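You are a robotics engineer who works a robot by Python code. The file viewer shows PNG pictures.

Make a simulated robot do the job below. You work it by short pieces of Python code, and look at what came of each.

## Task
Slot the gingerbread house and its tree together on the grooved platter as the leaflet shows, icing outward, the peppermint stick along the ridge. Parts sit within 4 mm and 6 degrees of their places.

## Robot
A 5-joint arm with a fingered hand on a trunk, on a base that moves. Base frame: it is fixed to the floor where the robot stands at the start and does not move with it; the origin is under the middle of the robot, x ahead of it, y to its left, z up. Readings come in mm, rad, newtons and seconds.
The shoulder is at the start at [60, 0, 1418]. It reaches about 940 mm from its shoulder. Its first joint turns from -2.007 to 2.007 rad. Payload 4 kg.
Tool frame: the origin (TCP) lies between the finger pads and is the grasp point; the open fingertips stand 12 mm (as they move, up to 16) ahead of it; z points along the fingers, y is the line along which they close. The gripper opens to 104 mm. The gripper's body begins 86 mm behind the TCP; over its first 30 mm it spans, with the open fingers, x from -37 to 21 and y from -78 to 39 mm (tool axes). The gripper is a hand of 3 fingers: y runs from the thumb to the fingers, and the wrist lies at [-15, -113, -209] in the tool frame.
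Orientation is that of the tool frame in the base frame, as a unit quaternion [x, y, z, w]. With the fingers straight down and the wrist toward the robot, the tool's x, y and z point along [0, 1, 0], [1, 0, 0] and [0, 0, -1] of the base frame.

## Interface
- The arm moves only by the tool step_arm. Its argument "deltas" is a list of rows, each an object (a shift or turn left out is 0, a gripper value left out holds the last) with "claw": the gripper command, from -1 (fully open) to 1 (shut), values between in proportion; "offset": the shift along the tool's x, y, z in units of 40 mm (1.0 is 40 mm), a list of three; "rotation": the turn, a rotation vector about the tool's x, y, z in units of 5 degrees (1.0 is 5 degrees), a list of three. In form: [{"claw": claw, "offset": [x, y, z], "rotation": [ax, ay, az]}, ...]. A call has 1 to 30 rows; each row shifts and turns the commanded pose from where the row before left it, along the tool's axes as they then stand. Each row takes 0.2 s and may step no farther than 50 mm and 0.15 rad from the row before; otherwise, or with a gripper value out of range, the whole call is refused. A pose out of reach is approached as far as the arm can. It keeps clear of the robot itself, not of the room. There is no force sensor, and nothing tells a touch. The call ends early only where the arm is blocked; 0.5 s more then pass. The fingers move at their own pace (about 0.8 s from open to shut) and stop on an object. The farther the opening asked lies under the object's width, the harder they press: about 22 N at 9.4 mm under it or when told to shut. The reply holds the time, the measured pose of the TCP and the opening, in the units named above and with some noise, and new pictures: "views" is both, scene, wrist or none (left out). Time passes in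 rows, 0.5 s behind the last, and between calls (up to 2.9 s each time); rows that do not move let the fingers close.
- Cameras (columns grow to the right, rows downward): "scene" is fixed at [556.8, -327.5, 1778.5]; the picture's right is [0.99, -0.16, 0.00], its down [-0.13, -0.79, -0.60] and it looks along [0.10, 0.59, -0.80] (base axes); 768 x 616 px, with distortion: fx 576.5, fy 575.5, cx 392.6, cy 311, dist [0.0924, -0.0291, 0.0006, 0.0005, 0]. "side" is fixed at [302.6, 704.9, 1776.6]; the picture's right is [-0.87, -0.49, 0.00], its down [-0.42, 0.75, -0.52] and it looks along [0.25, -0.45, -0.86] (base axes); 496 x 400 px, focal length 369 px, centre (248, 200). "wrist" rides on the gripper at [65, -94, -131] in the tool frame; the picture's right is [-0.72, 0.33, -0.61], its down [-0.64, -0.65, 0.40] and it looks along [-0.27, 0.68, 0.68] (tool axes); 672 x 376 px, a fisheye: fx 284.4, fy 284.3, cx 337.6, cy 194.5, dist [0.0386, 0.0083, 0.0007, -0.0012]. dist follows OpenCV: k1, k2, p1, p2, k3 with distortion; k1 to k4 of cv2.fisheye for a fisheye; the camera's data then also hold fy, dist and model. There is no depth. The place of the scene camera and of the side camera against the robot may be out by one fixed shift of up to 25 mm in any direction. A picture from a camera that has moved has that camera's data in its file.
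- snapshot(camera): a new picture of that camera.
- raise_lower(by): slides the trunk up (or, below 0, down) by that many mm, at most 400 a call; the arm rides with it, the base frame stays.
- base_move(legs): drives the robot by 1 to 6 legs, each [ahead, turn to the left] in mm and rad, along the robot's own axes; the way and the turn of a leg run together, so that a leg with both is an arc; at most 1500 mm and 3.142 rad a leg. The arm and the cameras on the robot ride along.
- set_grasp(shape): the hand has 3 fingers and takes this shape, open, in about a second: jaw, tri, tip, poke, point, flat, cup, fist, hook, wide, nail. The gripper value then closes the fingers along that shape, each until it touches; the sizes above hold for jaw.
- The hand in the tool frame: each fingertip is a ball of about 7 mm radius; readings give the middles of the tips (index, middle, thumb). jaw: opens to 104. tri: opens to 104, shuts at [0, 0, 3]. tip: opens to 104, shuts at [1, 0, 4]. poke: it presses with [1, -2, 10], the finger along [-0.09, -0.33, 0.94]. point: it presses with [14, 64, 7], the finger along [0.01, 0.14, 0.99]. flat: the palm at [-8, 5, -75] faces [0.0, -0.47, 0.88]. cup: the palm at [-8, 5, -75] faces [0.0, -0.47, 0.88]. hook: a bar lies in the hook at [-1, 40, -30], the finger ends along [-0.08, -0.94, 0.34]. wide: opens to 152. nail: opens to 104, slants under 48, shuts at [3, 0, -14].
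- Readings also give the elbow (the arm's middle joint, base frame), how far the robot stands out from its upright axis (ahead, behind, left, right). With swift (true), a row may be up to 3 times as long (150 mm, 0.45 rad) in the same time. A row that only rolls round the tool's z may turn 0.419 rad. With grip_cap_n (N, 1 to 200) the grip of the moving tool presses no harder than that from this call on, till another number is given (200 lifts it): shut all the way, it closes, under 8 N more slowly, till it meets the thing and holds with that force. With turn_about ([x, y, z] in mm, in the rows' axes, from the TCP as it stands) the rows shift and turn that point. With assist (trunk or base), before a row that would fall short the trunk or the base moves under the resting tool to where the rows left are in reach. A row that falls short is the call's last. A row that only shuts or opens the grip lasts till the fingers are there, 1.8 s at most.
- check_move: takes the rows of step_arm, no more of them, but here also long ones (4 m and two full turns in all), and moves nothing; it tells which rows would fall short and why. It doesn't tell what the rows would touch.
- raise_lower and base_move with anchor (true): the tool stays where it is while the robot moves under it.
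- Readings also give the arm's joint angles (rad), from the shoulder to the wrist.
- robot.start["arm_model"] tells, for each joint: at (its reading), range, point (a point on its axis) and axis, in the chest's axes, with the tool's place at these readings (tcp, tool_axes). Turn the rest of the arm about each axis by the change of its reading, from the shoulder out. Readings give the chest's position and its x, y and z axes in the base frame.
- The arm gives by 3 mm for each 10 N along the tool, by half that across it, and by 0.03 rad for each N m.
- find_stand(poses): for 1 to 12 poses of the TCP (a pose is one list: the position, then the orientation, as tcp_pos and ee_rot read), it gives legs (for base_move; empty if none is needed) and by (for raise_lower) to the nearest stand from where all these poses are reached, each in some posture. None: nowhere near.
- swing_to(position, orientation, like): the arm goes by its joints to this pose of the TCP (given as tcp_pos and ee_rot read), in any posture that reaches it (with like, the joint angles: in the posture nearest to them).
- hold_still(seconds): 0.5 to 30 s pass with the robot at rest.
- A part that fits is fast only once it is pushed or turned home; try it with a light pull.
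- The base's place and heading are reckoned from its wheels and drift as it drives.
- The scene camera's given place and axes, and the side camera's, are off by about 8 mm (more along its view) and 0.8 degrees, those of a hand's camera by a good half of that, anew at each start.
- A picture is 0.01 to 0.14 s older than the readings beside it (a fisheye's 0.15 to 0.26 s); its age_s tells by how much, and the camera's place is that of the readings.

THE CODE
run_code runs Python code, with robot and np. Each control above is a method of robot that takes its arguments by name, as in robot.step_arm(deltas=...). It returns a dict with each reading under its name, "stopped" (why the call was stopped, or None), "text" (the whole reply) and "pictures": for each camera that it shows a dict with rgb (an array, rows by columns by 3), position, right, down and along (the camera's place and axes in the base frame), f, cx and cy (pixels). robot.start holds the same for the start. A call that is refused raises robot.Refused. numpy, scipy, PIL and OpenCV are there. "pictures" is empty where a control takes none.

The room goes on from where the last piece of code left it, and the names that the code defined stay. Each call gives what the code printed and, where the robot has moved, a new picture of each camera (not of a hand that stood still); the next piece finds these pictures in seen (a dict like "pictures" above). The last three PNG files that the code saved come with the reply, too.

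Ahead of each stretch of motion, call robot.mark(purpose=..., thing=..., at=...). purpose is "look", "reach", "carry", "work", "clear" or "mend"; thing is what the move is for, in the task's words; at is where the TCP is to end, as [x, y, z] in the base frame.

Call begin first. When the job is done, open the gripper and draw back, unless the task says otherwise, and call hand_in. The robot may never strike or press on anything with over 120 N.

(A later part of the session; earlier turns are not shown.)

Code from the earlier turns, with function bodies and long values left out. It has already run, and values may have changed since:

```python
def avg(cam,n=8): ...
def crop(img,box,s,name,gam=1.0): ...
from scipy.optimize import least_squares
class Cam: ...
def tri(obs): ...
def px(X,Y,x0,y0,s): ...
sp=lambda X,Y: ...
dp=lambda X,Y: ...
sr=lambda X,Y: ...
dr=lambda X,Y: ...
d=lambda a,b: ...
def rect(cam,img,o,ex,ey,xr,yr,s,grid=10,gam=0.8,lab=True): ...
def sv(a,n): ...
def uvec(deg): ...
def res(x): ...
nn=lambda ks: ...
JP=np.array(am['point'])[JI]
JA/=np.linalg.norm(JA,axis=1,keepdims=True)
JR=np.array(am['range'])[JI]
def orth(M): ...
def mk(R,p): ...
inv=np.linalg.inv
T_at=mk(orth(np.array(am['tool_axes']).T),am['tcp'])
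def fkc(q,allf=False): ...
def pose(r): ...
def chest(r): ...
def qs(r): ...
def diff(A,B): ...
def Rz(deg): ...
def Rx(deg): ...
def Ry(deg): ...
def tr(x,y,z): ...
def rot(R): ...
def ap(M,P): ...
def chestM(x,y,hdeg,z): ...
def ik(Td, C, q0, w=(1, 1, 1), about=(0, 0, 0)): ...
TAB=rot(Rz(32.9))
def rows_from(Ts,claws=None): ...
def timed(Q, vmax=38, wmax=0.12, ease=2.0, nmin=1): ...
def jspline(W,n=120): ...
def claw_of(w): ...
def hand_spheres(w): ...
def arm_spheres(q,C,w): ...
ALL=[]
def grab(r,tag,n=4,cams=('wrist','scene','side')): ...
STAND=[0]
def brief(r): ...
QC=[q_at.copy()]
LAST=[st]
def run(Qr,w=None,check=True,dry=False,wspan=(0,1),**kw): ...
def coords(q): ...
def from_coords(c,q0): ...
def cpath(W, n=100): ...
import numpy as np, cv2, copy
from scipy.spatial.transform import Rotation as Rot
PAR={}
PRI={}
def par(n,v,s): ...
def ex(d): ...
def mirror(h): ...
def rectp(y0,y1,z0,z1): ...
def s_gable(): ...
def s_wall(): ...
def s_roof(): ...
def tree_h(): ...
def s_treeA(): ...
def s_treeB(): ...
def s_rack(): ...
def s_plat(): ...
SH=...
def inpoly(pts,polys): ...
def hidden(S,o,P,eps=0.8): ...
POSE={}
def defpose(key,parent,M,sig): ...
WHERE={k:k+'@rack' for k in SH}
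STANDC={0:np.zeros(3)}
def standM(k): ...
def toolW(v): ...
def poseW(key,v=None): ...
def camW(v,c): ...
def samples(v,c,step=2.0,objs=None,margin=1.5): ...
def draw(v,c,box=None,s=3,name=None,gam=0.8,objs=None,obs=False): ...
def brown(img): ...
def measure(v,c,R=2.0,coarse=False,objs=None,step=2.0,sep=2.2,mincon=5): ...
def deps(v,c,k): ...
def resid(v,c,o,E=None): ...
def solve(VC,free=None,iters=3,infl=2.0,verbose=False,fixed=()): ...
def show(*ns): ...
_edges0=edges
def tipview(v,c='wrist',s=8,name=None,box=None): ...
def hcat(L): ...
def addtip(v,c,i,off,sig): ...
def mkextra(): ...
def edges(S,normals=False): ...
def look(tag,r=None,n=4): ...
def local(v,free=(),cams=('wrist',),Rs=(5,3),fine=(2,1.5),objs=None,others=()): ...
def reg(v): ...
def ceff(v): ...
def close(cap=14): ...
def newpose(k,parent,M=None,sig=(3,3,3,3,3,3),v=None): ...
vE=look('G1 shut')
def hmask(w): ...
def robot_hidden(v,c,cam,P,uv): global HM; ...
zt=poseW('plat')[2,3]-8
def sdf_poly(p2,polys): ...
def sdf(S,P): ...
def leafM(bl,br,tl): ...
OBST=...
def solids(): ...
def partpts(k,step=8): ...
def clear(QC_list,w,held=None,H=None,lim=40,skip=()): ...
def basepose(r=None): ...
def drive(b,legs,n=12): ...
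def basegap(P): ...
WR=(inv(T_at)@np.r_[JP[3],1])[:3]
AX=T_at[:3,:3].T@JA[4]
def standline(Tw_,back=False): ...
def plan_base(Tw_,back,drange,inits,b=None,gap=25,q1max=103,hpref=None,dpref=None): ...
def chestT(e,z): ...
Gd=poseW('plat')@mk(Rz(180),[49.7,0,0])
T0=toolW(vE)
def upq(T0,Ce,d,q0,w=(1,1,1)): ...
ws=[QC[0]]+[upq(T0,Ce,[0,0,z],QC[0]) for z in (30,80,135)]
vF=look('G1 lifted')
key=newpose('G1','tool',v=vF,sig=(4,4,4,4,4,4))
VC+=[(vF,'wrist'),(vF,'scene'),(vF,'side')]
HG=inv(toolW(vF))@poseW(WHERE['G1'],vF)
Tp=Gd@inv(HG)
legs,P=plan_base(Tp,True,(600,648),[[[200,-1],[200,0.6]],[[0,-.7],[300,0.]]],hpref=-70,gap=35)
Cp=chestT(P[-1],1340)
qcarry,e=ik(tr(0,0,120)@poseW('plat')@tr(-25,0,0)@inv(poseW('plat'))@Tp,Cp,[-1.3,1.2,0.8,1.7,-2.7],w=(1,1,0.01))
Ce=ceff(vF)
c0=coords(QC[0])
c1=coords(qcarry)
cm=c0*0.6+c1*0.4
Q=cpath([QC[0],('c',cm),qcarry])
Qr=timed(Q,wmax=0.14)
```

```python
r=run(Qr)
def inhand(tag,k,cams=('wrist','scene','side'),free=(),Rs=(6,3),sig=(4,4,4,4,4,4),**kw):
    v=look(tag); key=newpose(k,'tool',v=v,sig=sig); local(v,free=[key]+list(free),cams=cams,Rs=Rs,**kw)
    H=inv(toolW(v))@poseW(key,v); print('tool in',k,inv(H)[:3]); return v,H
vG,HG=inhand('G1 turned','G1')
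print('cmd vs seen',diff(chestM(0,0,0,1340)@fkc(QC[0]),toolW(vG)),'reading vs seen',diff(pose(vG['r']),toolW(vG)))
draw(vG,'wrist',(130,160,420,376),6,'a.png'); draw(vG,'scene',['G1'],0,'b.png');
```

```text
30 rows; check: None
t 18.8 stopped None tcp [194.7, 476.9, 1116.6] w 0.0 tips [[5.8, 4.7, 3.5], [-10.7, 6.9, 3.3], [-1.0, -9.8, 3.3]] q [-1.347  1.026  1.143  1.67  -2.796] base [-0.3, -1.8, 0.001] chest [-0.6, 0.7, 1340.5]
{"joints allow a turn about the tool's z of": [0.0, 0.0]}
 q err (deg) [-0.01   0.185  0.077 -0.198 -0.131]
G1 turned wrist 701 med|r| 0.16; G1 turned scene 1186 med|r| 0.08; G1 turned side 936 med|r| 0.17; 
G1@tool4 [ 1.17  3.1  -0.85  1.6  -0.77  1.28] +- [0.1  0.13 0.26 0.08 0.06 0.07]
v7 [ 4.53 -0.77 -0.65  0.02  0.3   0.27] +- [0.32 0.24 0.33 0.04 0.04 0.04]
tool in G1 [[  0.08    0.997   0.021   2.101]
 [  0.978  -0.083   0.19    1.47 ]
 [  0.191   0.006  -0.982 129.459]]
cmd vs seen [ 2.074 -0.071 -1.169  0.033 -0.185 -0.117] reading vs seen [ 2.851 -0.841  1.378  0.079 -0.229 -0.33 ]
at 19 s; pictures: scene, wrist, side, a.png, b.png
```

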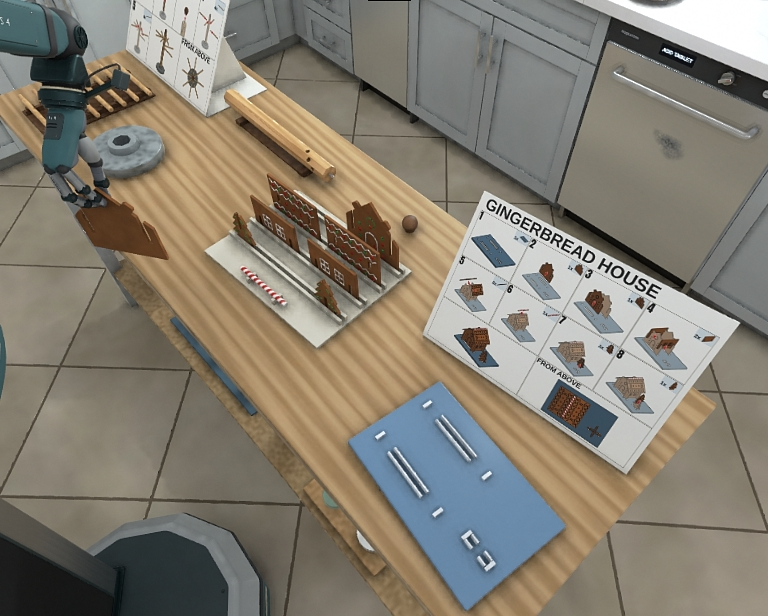

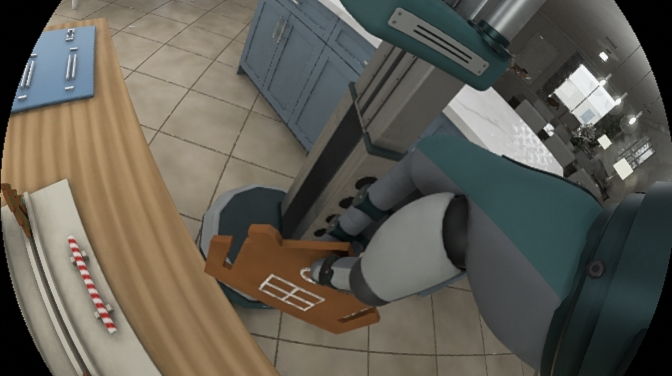

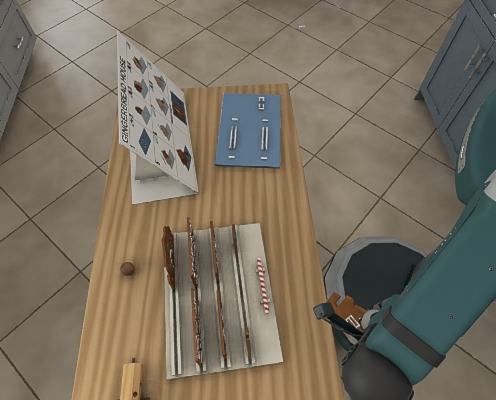

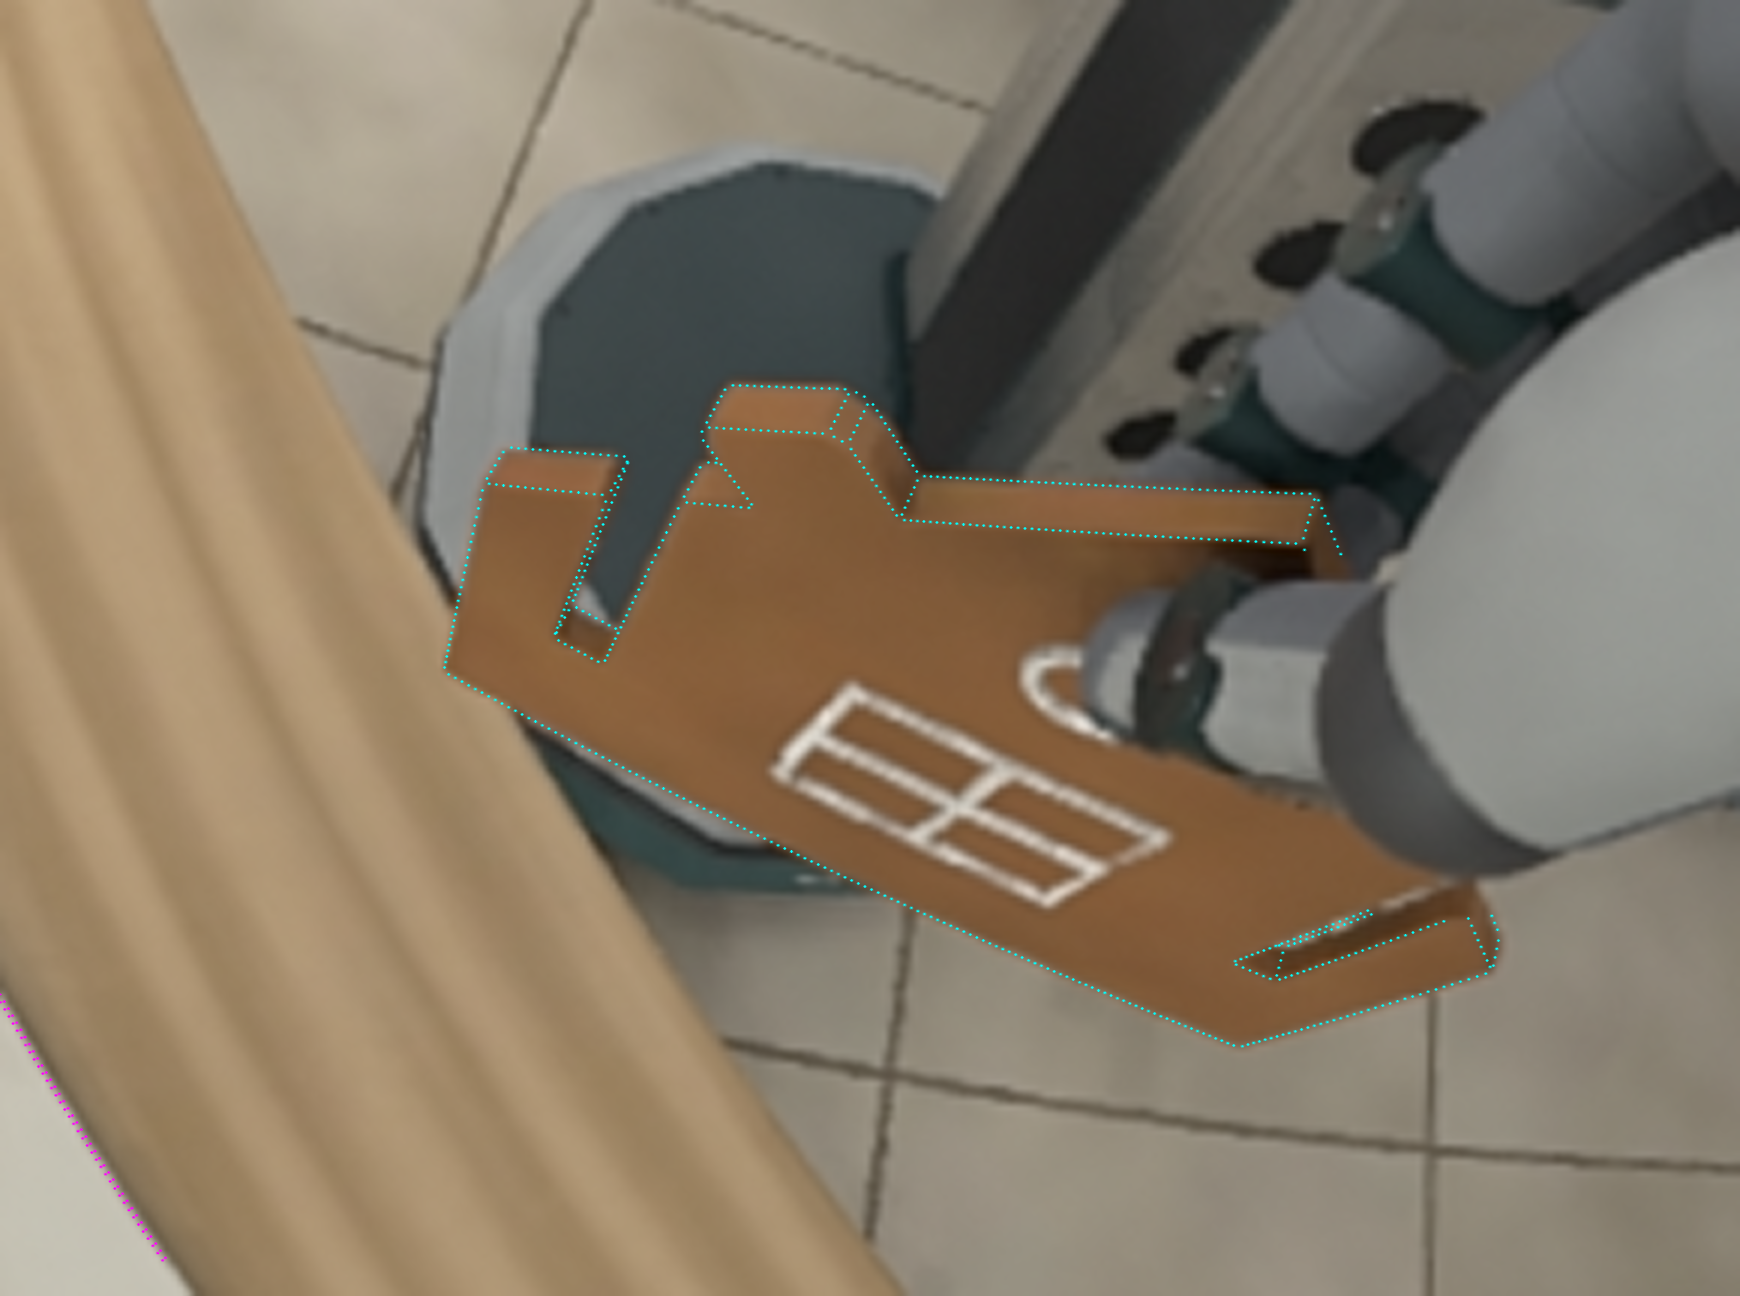

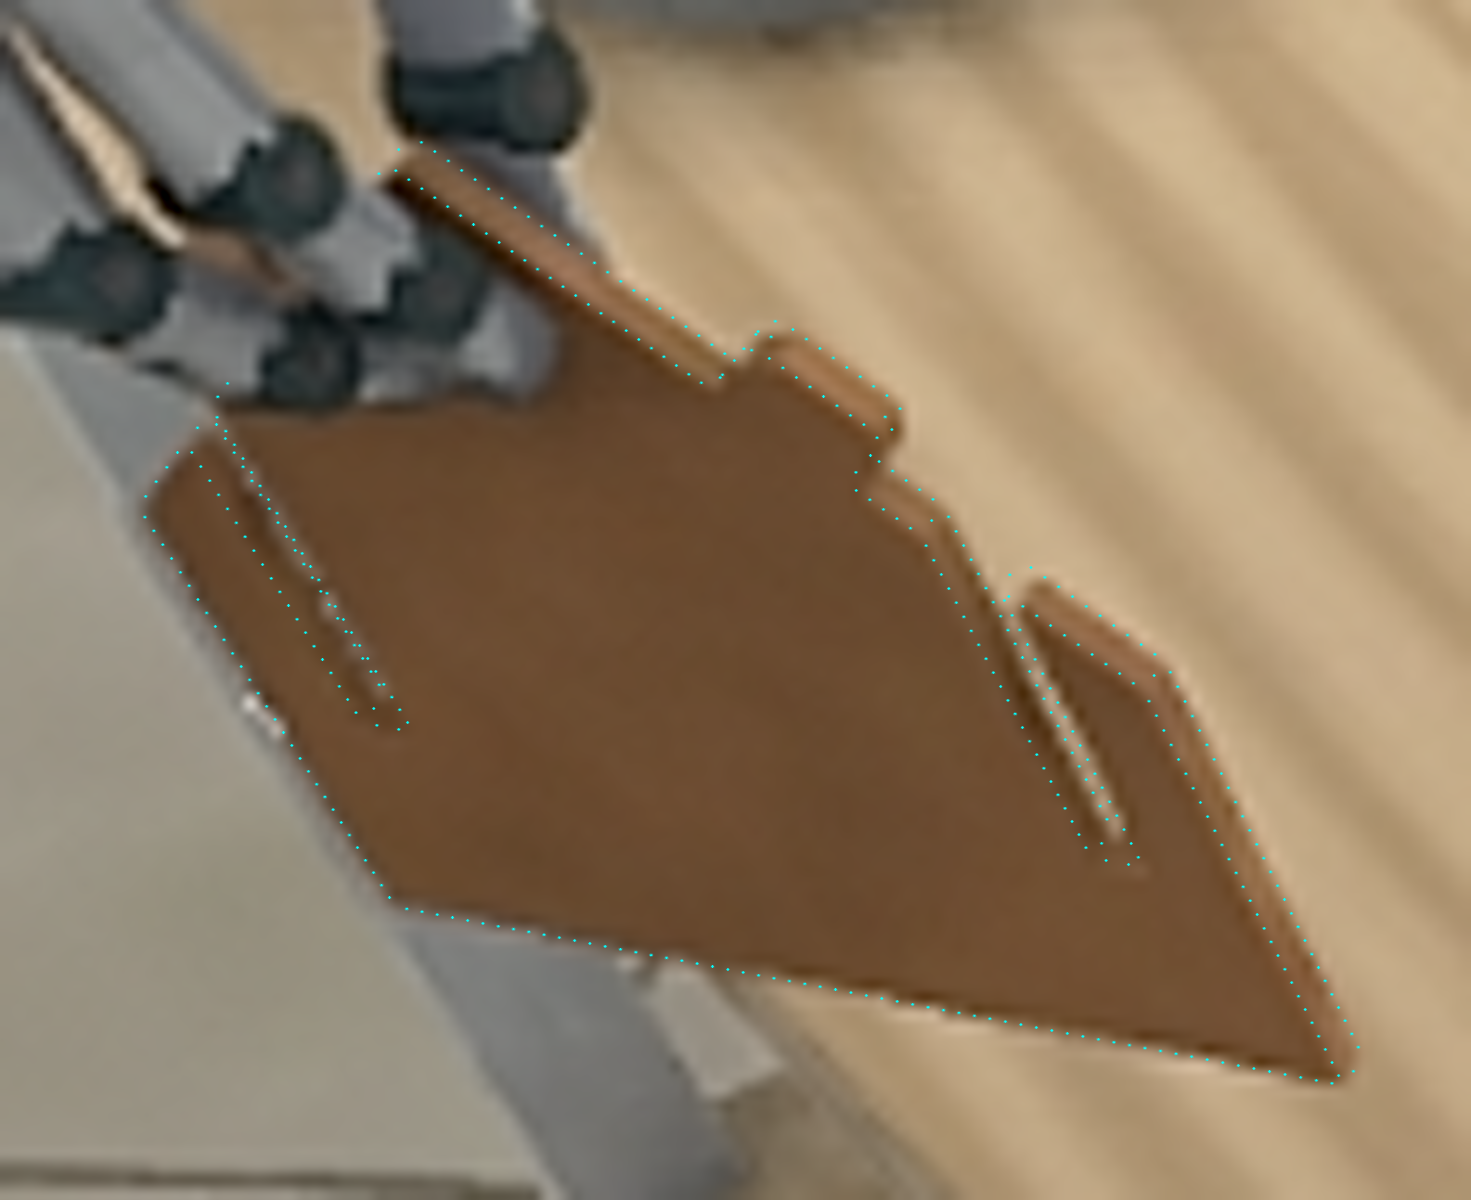

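```python
VC+=[(vG,'wrist'),(vG,'scene'),(vG,'side')]
solve(VC,verbose=True,iters=2); show('mount','rack','plat','platd','gable','thick','slot','scene','side',*['v%d'%i for i in range(8)])
HG=inv(toolW(vG))@poseW(WHERE['G1'],vG); Gd=poseW('plat')@mk(Rz(180),[49.7,0,0]); Tp=Gd@inv(HG)
legs,P=plan_base(Tp,True,(600,650),[[[200,-1],[200,0.6]],[[0,-.7],[300,0.]]],hpref=-70,gap=33)
print(clear([(QC[0],chestT(e_,1340)) for e_ in P],3,'G1',HG,lim=80))
def go(legs):
    legs=[[float(a),float(b)] for a,b in legs if abs(a)>0.5 or abs(b)>0.002]
    r=robot.base_move(legs=legs); LAST[0]=r; brief(r)
    k=STAND[0]; M=standM(k); c=np.r_[r['robot x, y, heading'][:2],0]; STAND[0]=k+1; STANDC[k+1]=c
    par('stand%d'%(k+1),np.r_[(ap(M,c)-c)[:2],PAR['stand%d'%k][2]],[25,25,2]); return r
r=go(legs)
print('reckoned',basepose(),'planned',P[-1])
vH=look('G1 over platter')
draw(vH,'wrist',(0,0,672,376),2.6,'a.png'); draw(vH,'scene',['G1','plat'],0,'b.png');
```

```text
start wrist 338 med|r| 0.16; B wrist 1562 med|r| 0.11; C wrist 646 med|r| 0.15; start scene 1085 med|r| 0.08; start side 903 med|r| 0.17; C scene 1075 med|r| 0.07; D wrist 835 med|r| 0.14; G1 open wrist 927 med|r| 0.14; G1 lifted wrist 893 med|r| 0.14; G1 lifted scene 1150 med|r| 0.08; G1 lifted side 540 med|r| 0.15; G1 turned wrist 701 med|r| 0.14; G1 turned scene 1186 med|r| 0.08; G1 turned side 936 med|r| 0.17; 
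mount [ 1.82 -3.94  0.44 -0.27  0.    0.58] +- [0.36 0.39 0.61 0.06 0.07 0.07]
rack [ 4.41  3.46  0.02  0.02 -0.01  0.15] +- [0.46 0.45 0.76 0.02 0.02 0.09]
plat [ 3.33  2.    1.44 -0.    0.   -0.29] +- [2.35 2.32 0.8  0.02 0.02 0.1 ]
platd [ -98.64   98.71  103.8  -202.95    8.  ] +- [2.12 2.12 2.17 2.17 0.01]
gable [ 73.26 149.31  76.01  54.7   39.54  42.88  61.5   13.66] +- [0.12 0.29 0.24 0.1  0.39 0.13 0.18 0.09]
thick [5.62] +- [0.03]
slot [3.85] +- [0.05]
scene [-0.31 11.06  2.   -0.04  0.34 -0.03] +- [1.83 1.35 1.48 0.07 0.05 0.1 ]
side [ 4.13 11.64 -1.98  0.06  0.25 -0.17] +- [1.3  1.09 1.19 0.07 0.08 0.09]
v0 [ 1.52 -0.5  -1.18 -0.01  0.09 -0.08] +- [0.63 0.65 0.57 0.06 0.06 0.06]
v1 [-0.64  1.17 -0.44 -0.05 -0.11 -0.11] +- [0.42 0.41 0.37 0.06 0.06 0.04]
v2 [-0.67 -0.17  0.52 -0.03 -0.09 -0.01] +- [0.41 0.39 0.41 0.05 0.06 0.04]
v3 [ 0.82 -0.96  0.47 -0.    0.01 -0.02] +- [0.39 0.37 0.36 0.05 0.06 0.04]
v4 [ 0.1  -0.51  0.42  0.02 -0.06 -0.09] +- [0.38 0.37 0.36 0.05 0.05 0.04]
v5 [ 0.16 -0.19  0.17 -0.04 -0.01 -0.04] +- [0.11 0.06 0.19 0.03 0.05 0.02]
v6 [-0.03 -0.4   1.6   0.07  0.02  0.1 ] +- [0.42 0.39 0.43 0.05 0.06 0.04]
v7 [ 2.37  0.02 -1.    0.01  0.15  0.25] +- [0.61 0.61 0.48 0.06 0.06 0.05]
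legs [[0.0, -0.605], [294.905, -0.054]] end [ 104.2 -276.7  -70.6] az 2.8 wrist dist 638 wrist z 1201 lat 0.0 gap 33.0
{}
t 23.1 stopped None tcp [688.6, 93.5, 1117.3] w 0.0 tips [[6.2, 5.5, 3.6], [-10.7, 6.9, 3.3], [-0.3, -10.2, 3.1]] q [-1.347  1.026  1.14   1.67  -2.794] base [246.1, -175.3, -0.639] chest [247.7, -173.3, 1339.0]
reckoned [ 111.412 -280.861  -69.512] planned [ 104.207 -276.723  -70.602]
at 23 s; pictures: scene, wrist, side, a.png, b.png
```

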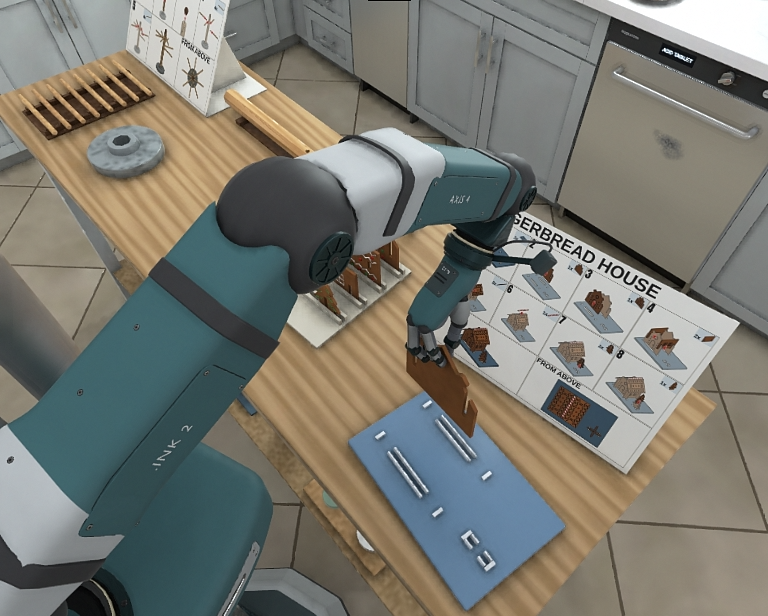

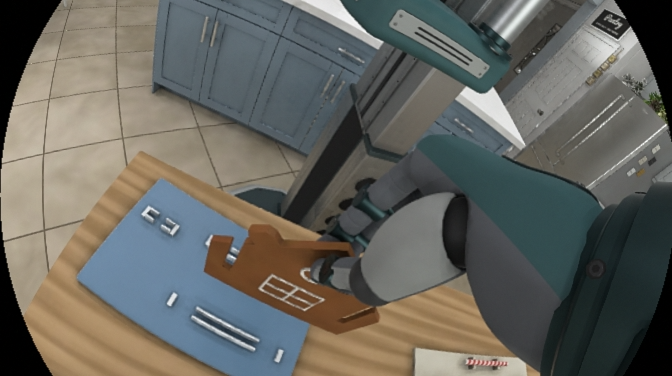

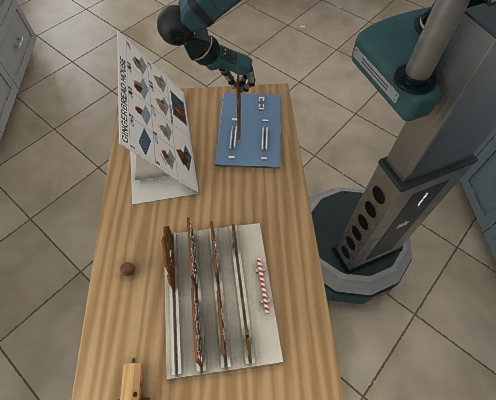

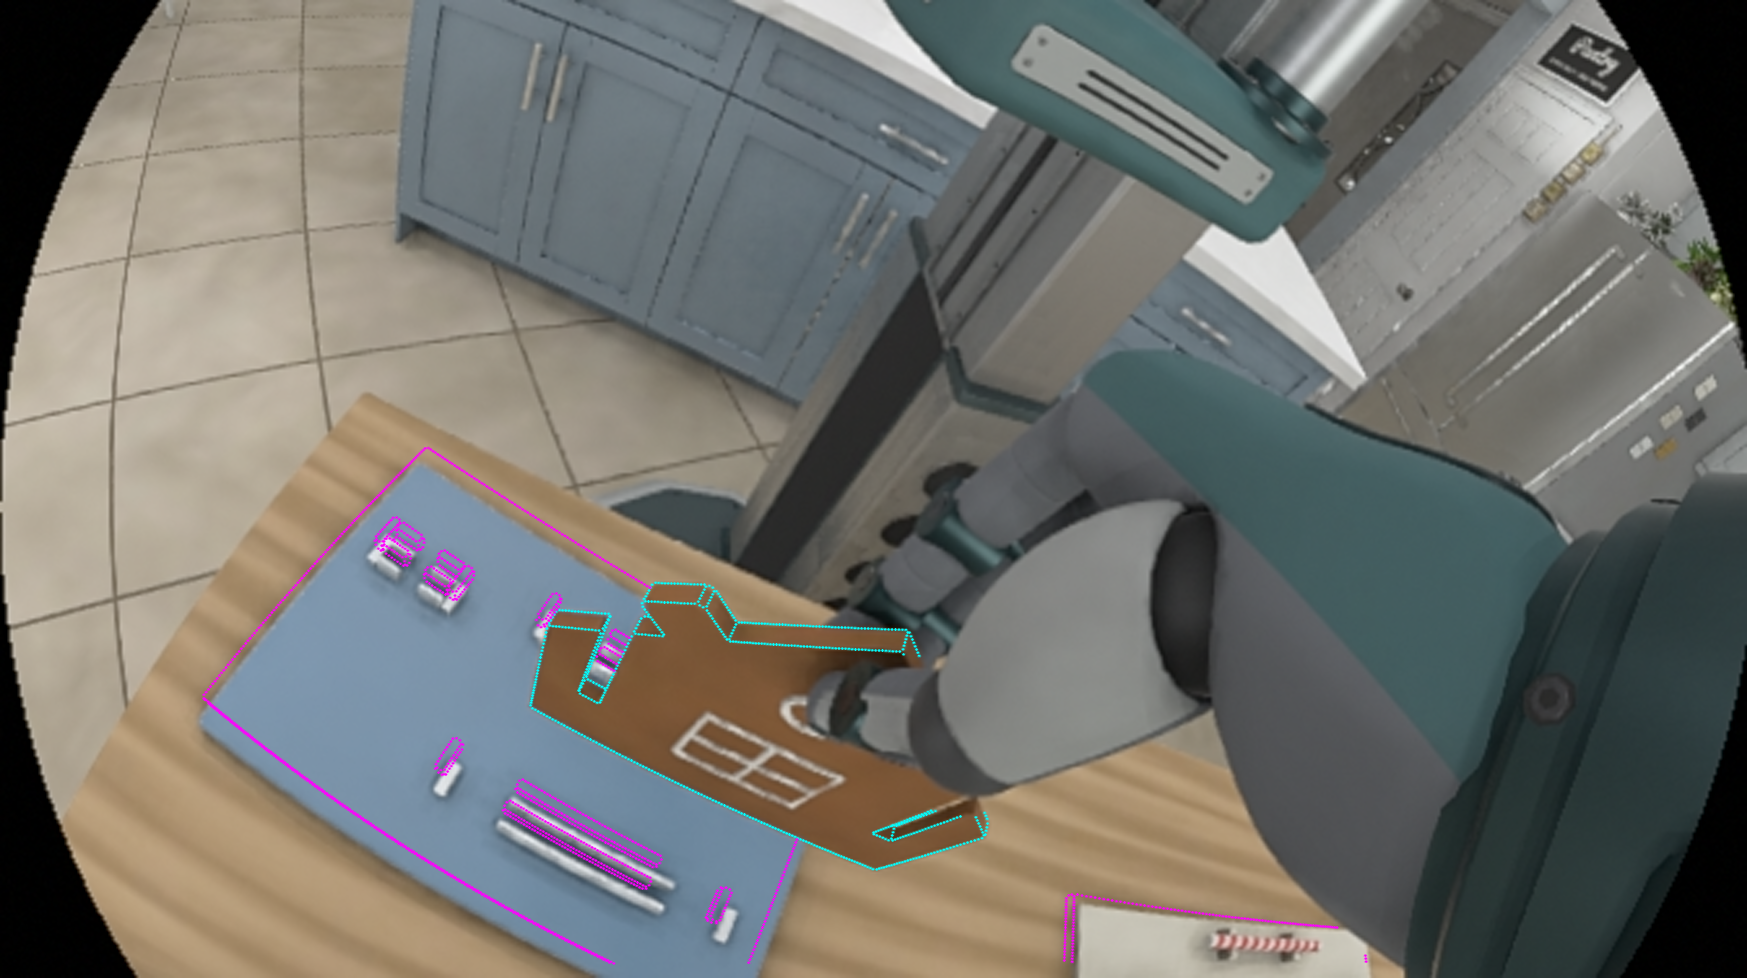

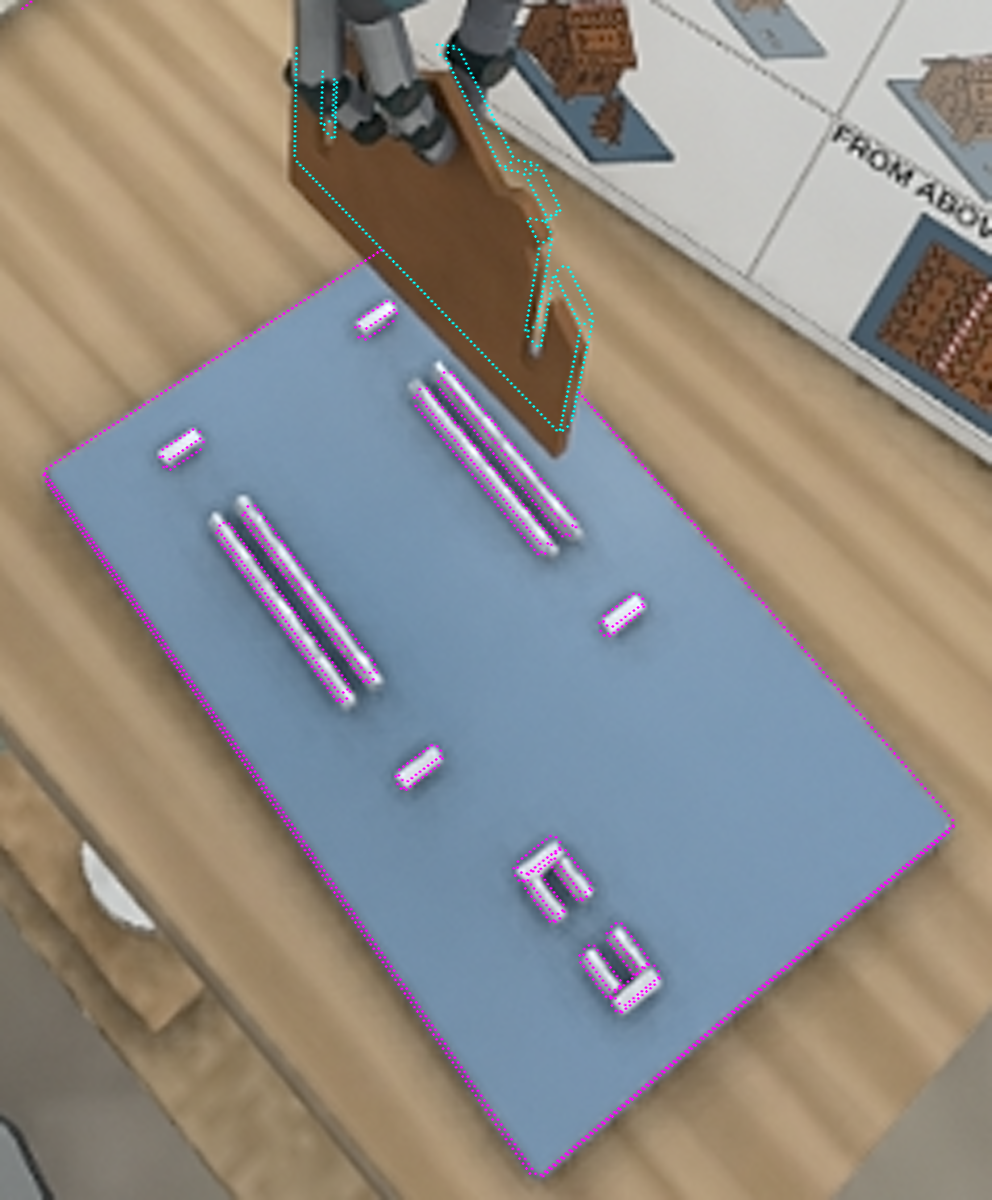

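```python
def locate(v,span=30,aspan=2.5,cams=('wrist','scene','side')):
    k='stand%d'%v['stand']; c0=toolW(v)[:3,3]*[1,1,0]; items=[]
    for c in cams:
        sm=[o for o in samples(v,c,step=3) if ((POSE[v['where'][o['k']]][0]=='tool')!=(c=='wrist'))]
        if not sm: continue
        m=[(o['sil']&(o['use']==1))|((o['use']==2)&o['sil']&(o['k']=='plat')) for o in sm]
        P_=np.vstack([o['P'][a] for o,a in zip(sm,m)]); n=np.vstack([o['n'][a] for o,a in zip(sm,m)]); im=cv2.GaussianBlur(np.asarray(v[c]['rgb'],np.float32),(0,0),1.2)
        items.append((c,camW(v,c),P_,n,cv2.Sobel(im,-1,1,0)/8,cv2.Sobel(im,-1,0,1)/8))
    def score(g,a):
        tot=np.zeros(len(g)); R=Rz(a); g3=np.c_[g,np.zeros(len(g))]
        for c,cam,P_,n,gx,gy in items:
            X=((P_-c0)[None]-g3[:,None])@R+c0 if c=='wrist' else ((P_-c0)@R.T+c0)[None]+g3[:,None]
            uv=cam.proj(X).astype(np.float32); e=cv2.remap(gx,uv[...,0],uv[...,1],1)*n[:,0,None]+cv2.remap(gy,uv[...,0],uv[...,1],1)*n[:,1,None]
            tot+=np.minimum(np.linalg.norm(e,axis=-1),22).sum(1)
        return tot
    best=(0,np.zeros(2),0)
    for sp_,stp,asp,ast in ((span,2.5,aspan,0.5),(2.5,0.5,0.6,0.2)):
        x=np.arange(-sp_,sp_+.01,stp); g=np.stack(np.meshgrid(x,x),-1).reshape(-1,2)+best[1]; a0=best[2]
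        for a in np.arange(-asp,asp+.01,ast)+a0:
            s_=score(g,a); j=s_.argmax()
            if s_[j]>best[0]: best=(s_[j],g[j],a)
    D=tr(*(c0+np.r_[best[1],0]))@rot(Rz(best[2]))@tr(*-c0); M=D@standM(v['stand']); c=STANDC[v['stand']]
    PAR[k][:]=np.r_[(ap(M,c)-c)[:2],PAR[k][2]+best[2]]; print('located',best[1],round(best[2],2))
locate(vH)
key=newpose('G1','tool',v=vH,sig=(4,4,4,4,4,4)); local(vH,free=[key,'stand1'],cams=('wrist','scene','side'),Rs=(3,))
print(basepose())
draw(vH,'wrist',(130,180,310,376),6.5,'a.png'); crop(vH['wrist']['rgb'],(150,280,300,376),11,'b.png')
PLw=poseW('plat')
sv(np.hstack([rect(camW(vH,c),im,ap(PLw,[0,0,8]),-PLw[:3,1],PLw[:3,0],(-100,100),(20,80),8,5,gam=1.3) for c,im in (('wrist',vH['wrist']['rgb']),)]),'c.png')
```

```text
located [-5.  -7.5] -0.7
G1 over platter wrist 462 med|r| 0.16; G1 over platter scene 253 med|r| 0.14; G1 over platter side 951 med|r| 0.18; 
G1@tool5 [-0.48  0.33  0.89  0.17  0.01  0.25] +- [0.1  0.13 0.28 0.08 0.06 0.07]
stand1 [-7.84 -3.61 -0.73] +- [0.92 1.05 0.09]
v8 [-0.28 -0.01  1.25 -0.09 -0.11 -0.02] +- [0.78 0.8  0.28 0.06 0.04 0.08]
[ 102.869 -279.634  -70.242]
at 23 s; pictures: a.png, b.png, c.png
```

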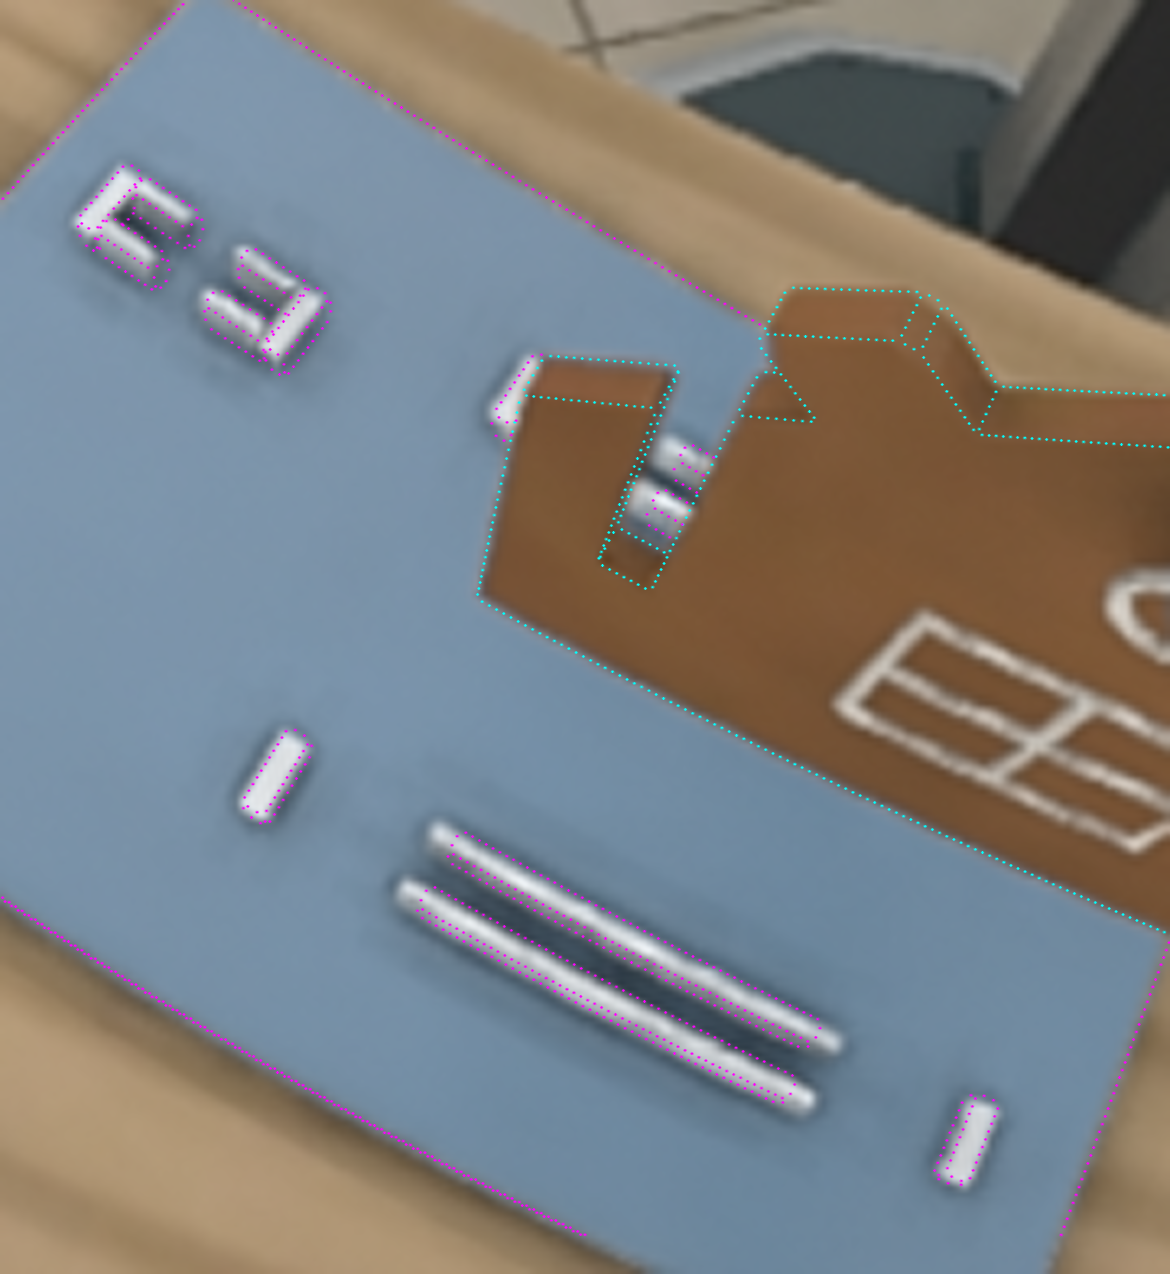

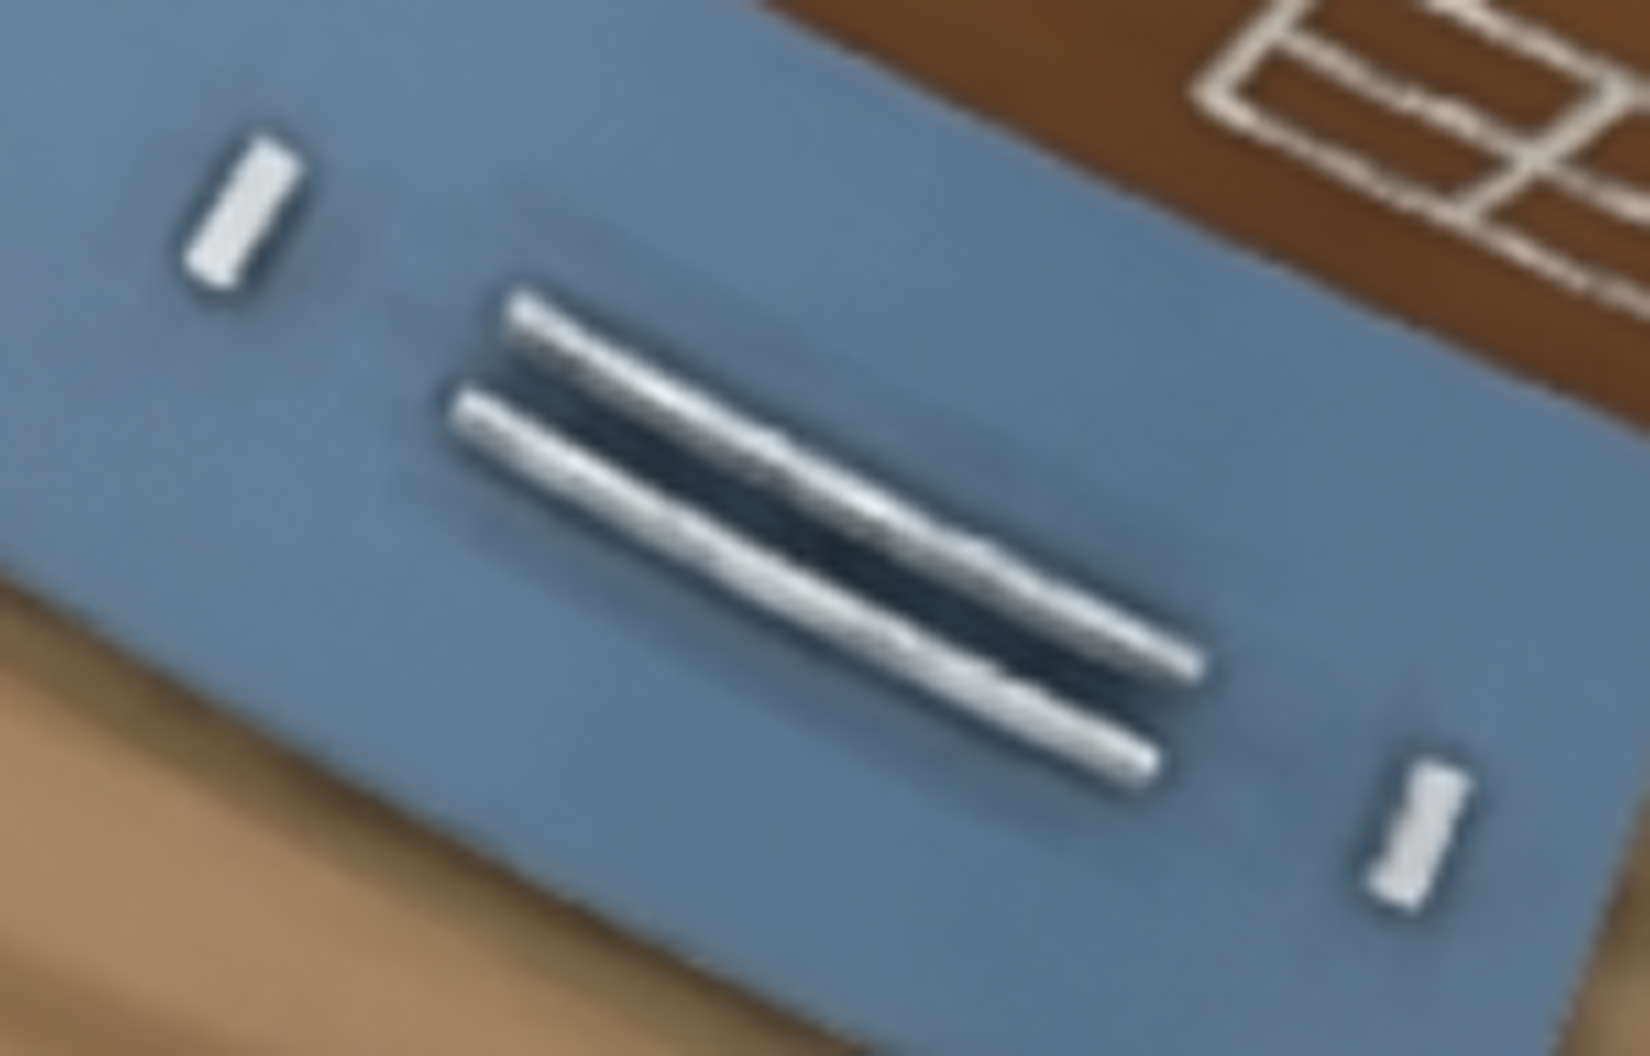

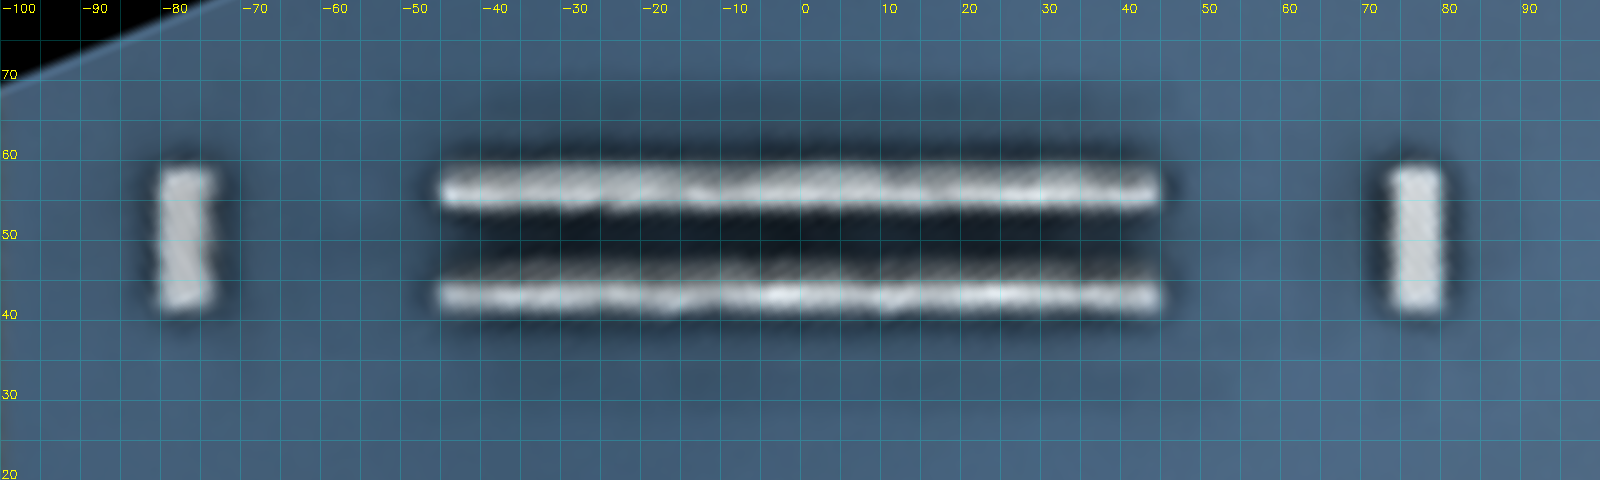

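```python
def edges(S,normals=False):
    out=_edges0(S,normals)
    if normals and len(S)>1:
        A,B,N1,N2,U=out; U=U.copy(); top=(np.abs(A[:,2])<1e-9)&(np.abs(B[:,2])<1e-9); U[(U==1)&~top]=0
        up=(U==2)&(A[:,2]>1)&(B[:,2]>1)
        if len(S)==9: U[up]=1
        else: U[up&np.isin(np.arange(len(U))//12,[3,4,7,8,13,14])]=1
        return A,B,N1,N2,U
    return out
PAR['groove'][:]=[49.8,3.8,5.5,10,45,74,6,9,7]; PRI['groove']=(PAR['groove'].copy(),np.array([1,.01,.01,.01,.01,1,1,1,3]))
VC+=[(vH,'wrist'),(vH,'scene'),(vH,'side')]
for it in range(3):
    for v,c in [(ALL[0],'scene'),(ALL[0],'wrist'),(vH,'wrist'),(vH,'scene'),(vG,'wrist'),(vG,'scene')]: measure(v,c,2 if it==0 else 1.5)
    solve(VC,iters=1,verbose=it==2)
show('mount','plat','platd','groove','tgroove','gable','thick','stand1','v8',WHERE['G1'])
def relpose(v,k,Md):
    M=inv(Md)@poseW(v['where'][k],v); return np.r_[M[:3,3],np.degrees(Rot.from_matrix(M[:3,:3]).as_rotvec())]
def place_ik(v,k,Md,off=(0,0,0),w=(1,1,1),q0=None,about=(0,0,0),H=None,Ce=None):
    # joints that put the held part's point `about` at its place + off; w weights the part's turns about its own axes
    H=inv(toolW(v))@poseW(v['where'][k],v) if H is None else H; Ce=ceff(v) if Ce is None else Ce; Mt=Md@tr(*off); ab=np.array(about,float)
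    def err(q):
        M=inv(Mt)@Ce@fkc(q)@H; return np.r_[ap(M,ab)-ab,np.degrees(Rot.from_matrix(M[:3,:3]).as_rotvec())]
    s_=least_squares(lambda q:err(q)*np.r_[10,10,10,w],np.clip(QC[0] if q0 is None else q0,JR[:,0]+1e-3,JR[:,1]-1e-3),bounds=(JR[:,0],JR[:,1])); return s_.x,err(s_.x)
Gd=poseW('plat')@mk(Rz(180),[PAR['groove'][0],0,0]); print('now',relpose(vH,'G1',Gd))
q,e=place_ik(vH,'G1',Gd,(0,0,20)); print(q,e)
draw(vH,'wrist',(130,180,310,376),6.5,'a.png');
```

```text
start wrist 359 med|r| 0.14; B wrist 1562 med|r| 0.11; C wrist 646 med|r| 0.15; start scene 1100 med|r| 0.07; start side 903 med|r| 0.17; C scene 1075 med|r| 0.07; D wrist 835 med|r| 0.14; G1 open wrist 927 med|r| 0.14; G1 lifted wrist 893 med|r| 0.14; G1 lifted scene 1150 med|r| 0.08; G1 lifted side 540 med|r| 0.15; G1 turned wrist 711 med|r| 0.14; G1 turned scene 1211 med|r| 0.08; G1 turned side 936 med|r| 0.17; G1 over platter wrist 481 med|r| 0.11; G1 over platter scene 277 med|r| 0.11; G1 over platter side 951 med|r| 0.17; 
mount [ 1.77 -3.93  0.46 -0.27  0.02  0.56] +- [0.35 0.38 0.6  0.06 0.06 0.07]
plat [ 3.63  1.5   1.44  0.    0.   -0.29] +- [1.06 0.78 0.76 0.02 0.02 0.1 ]
platd [ -98.89   98.51  104.21 -203.86    8.  ] +- [0.34 0.31 0.22 0.41 0.01]
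groove [49.64  3.8   5.5  10.   45.   74.19  6.36  8.59  7.5 ] +- [0.22 0.01 0.01 0.01 0.01 0.27 0.41 0.28 0.49]
tgroove [ -34.93 -154.14    7.     23.     22.52] +- [0.35 0.31 2.   2.   0.3 ]
gable [ 73.28 149.21  75.87  54.71  39.41  42.91  61.45  13.71] +- [0.11 0.26 0.21 0.09 0.36 0.13 0.17 0.08]
thick [5.63] +- [0.03]
stand1 [-7.64 -4.05 -0.71] +- [1.57 1.43 0.1 ]
v8 [-0.06  0.    0.28 -0.02 -0.03 -0.  ] +- [0.79 0.8  0.48 0.07 0.06 0.08]
G1@tool5 [-0.32  0.21  0.54  0.14  0.03  0.18] +- [0.38 0.34 0.73 0.09 0.07 0.12]
now [ 24.32  -26.952 118.549   1.65   -0.796   2.468]
[-1.276  1.254  0.977  1.587 -2.831] [-0.     0.    -0.     0.086  0.014  0.097]
at 23 s; pictures: a.png
```

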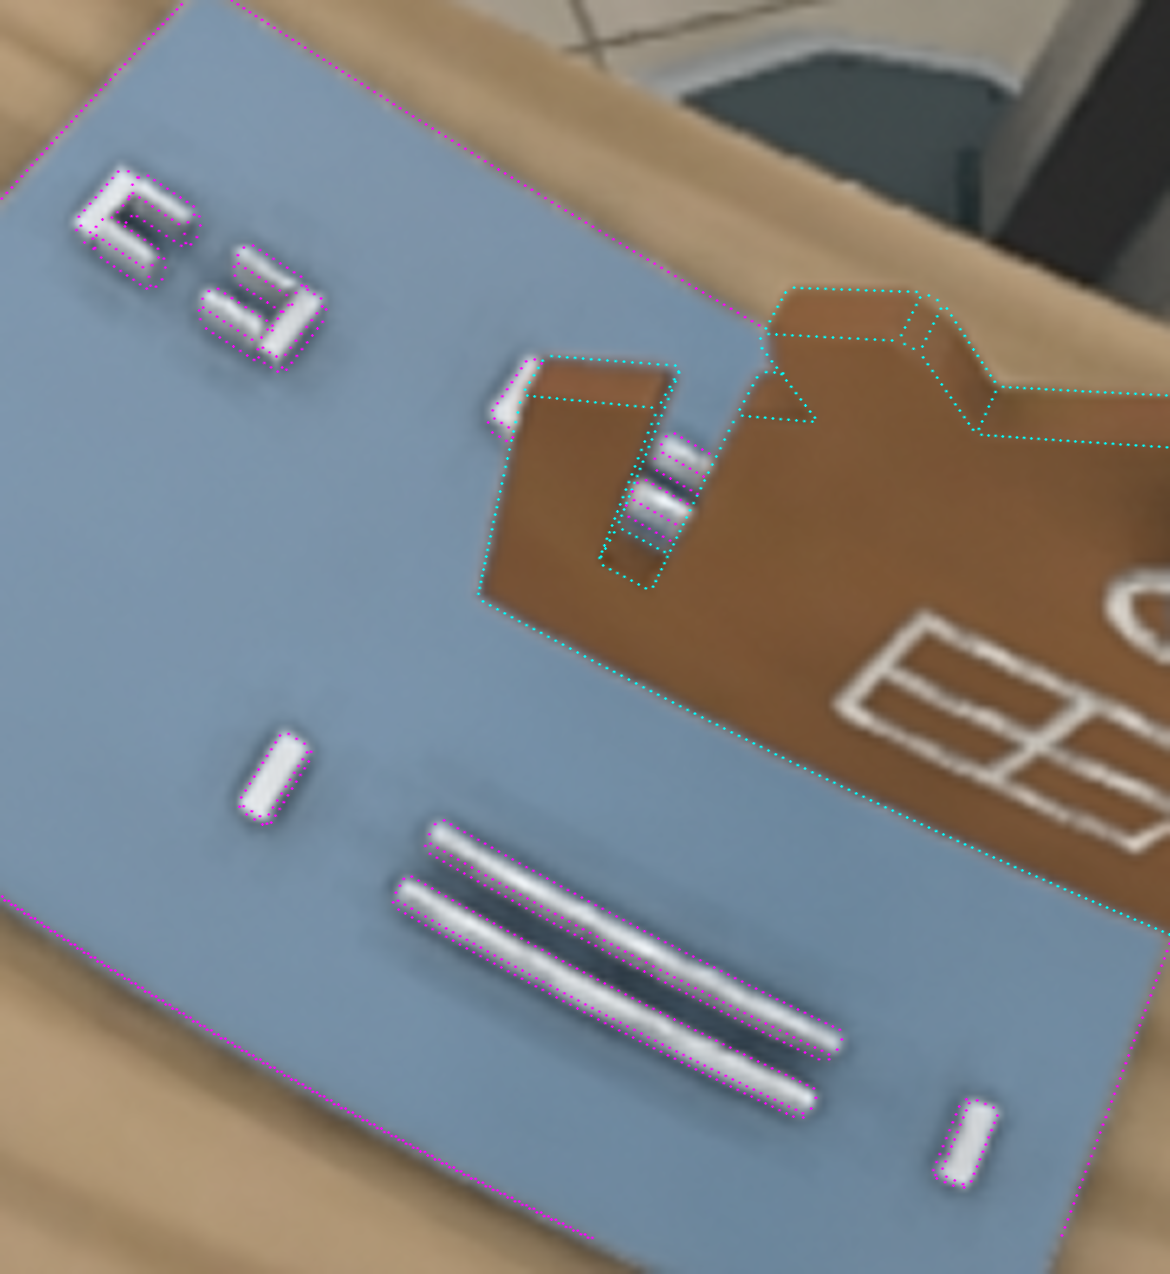

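```python
q1,e=place_ik(vH,'G1',Gd,(0,0,45)); q2,e=place_ik(vH,'G1',Gd,(0,0,16))
Qr=timed(cpath([QC[0],q1,q2]),vmax=22,ease=2.5); print(clear([(q,ceff(vH)) for q in Qr],3,'G1',inv(toolW(vH))@poseW(WHERE['G1'],vH),lim=60))
r=run(Qr)
vI,HG=inhand('G1 above groove','G1',Rs=(3,)); print('now',relpose(vI,'G1',Gd))
draw(vI,'wrist',(170,190,410,376),7,'a.png'); draw(vI,'scene',['G1'],0,'b.png');
```

```text
{'part-plat': (6.0, 8), 'part-table': (24.5, 8)}
8 rows; check: None
t 25.8 stopped None tcp [721.3, 74.5, 1014.0] w 0.0 tips [[6.2, 5.5, 3.6], [-10.7, 6.9, 3.3], [-0.3, -10.2, 3.1]] q [-1.276  1.264  0.976  1.578 -2.831] base [246.0, -175.3, -0.639] chest [248.0, -173.5, 1339.0]
{"joints allow a turn about the tool's z of": [0.0, 0.0]}
 q err (deg) [ 0.016  0.049  0.258 -0.337  0.023]
G1 above groove wrist 553 med|r| 0.12; G1 above groove scene 424 med|r| 0.12; G1 above groove side 932 med|r| 0.18; 
G1@tool6 [-0.16  1.   -0.71  0.23  0.19  0.01] +- [0.11 0.13 0.25 0.09 0.07 0.07]
v9 [-1.48  0.44  0.58 -0.02 -0.02  0.06] +- [0.17 0.2  0.15 0.06 0.04 0.03]
tool in G1 [[  0.081   0.996   0.025   2.856]
 [  0.98   -0.084   0.182   0.191]
 [  0.184   0.01   -0.983 128.509]]
now [ 0.618  0.907 14.825  0.314  0.236  0.042]
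at 26 s; pictures: scene, wrist, side, a.png, b.png
```

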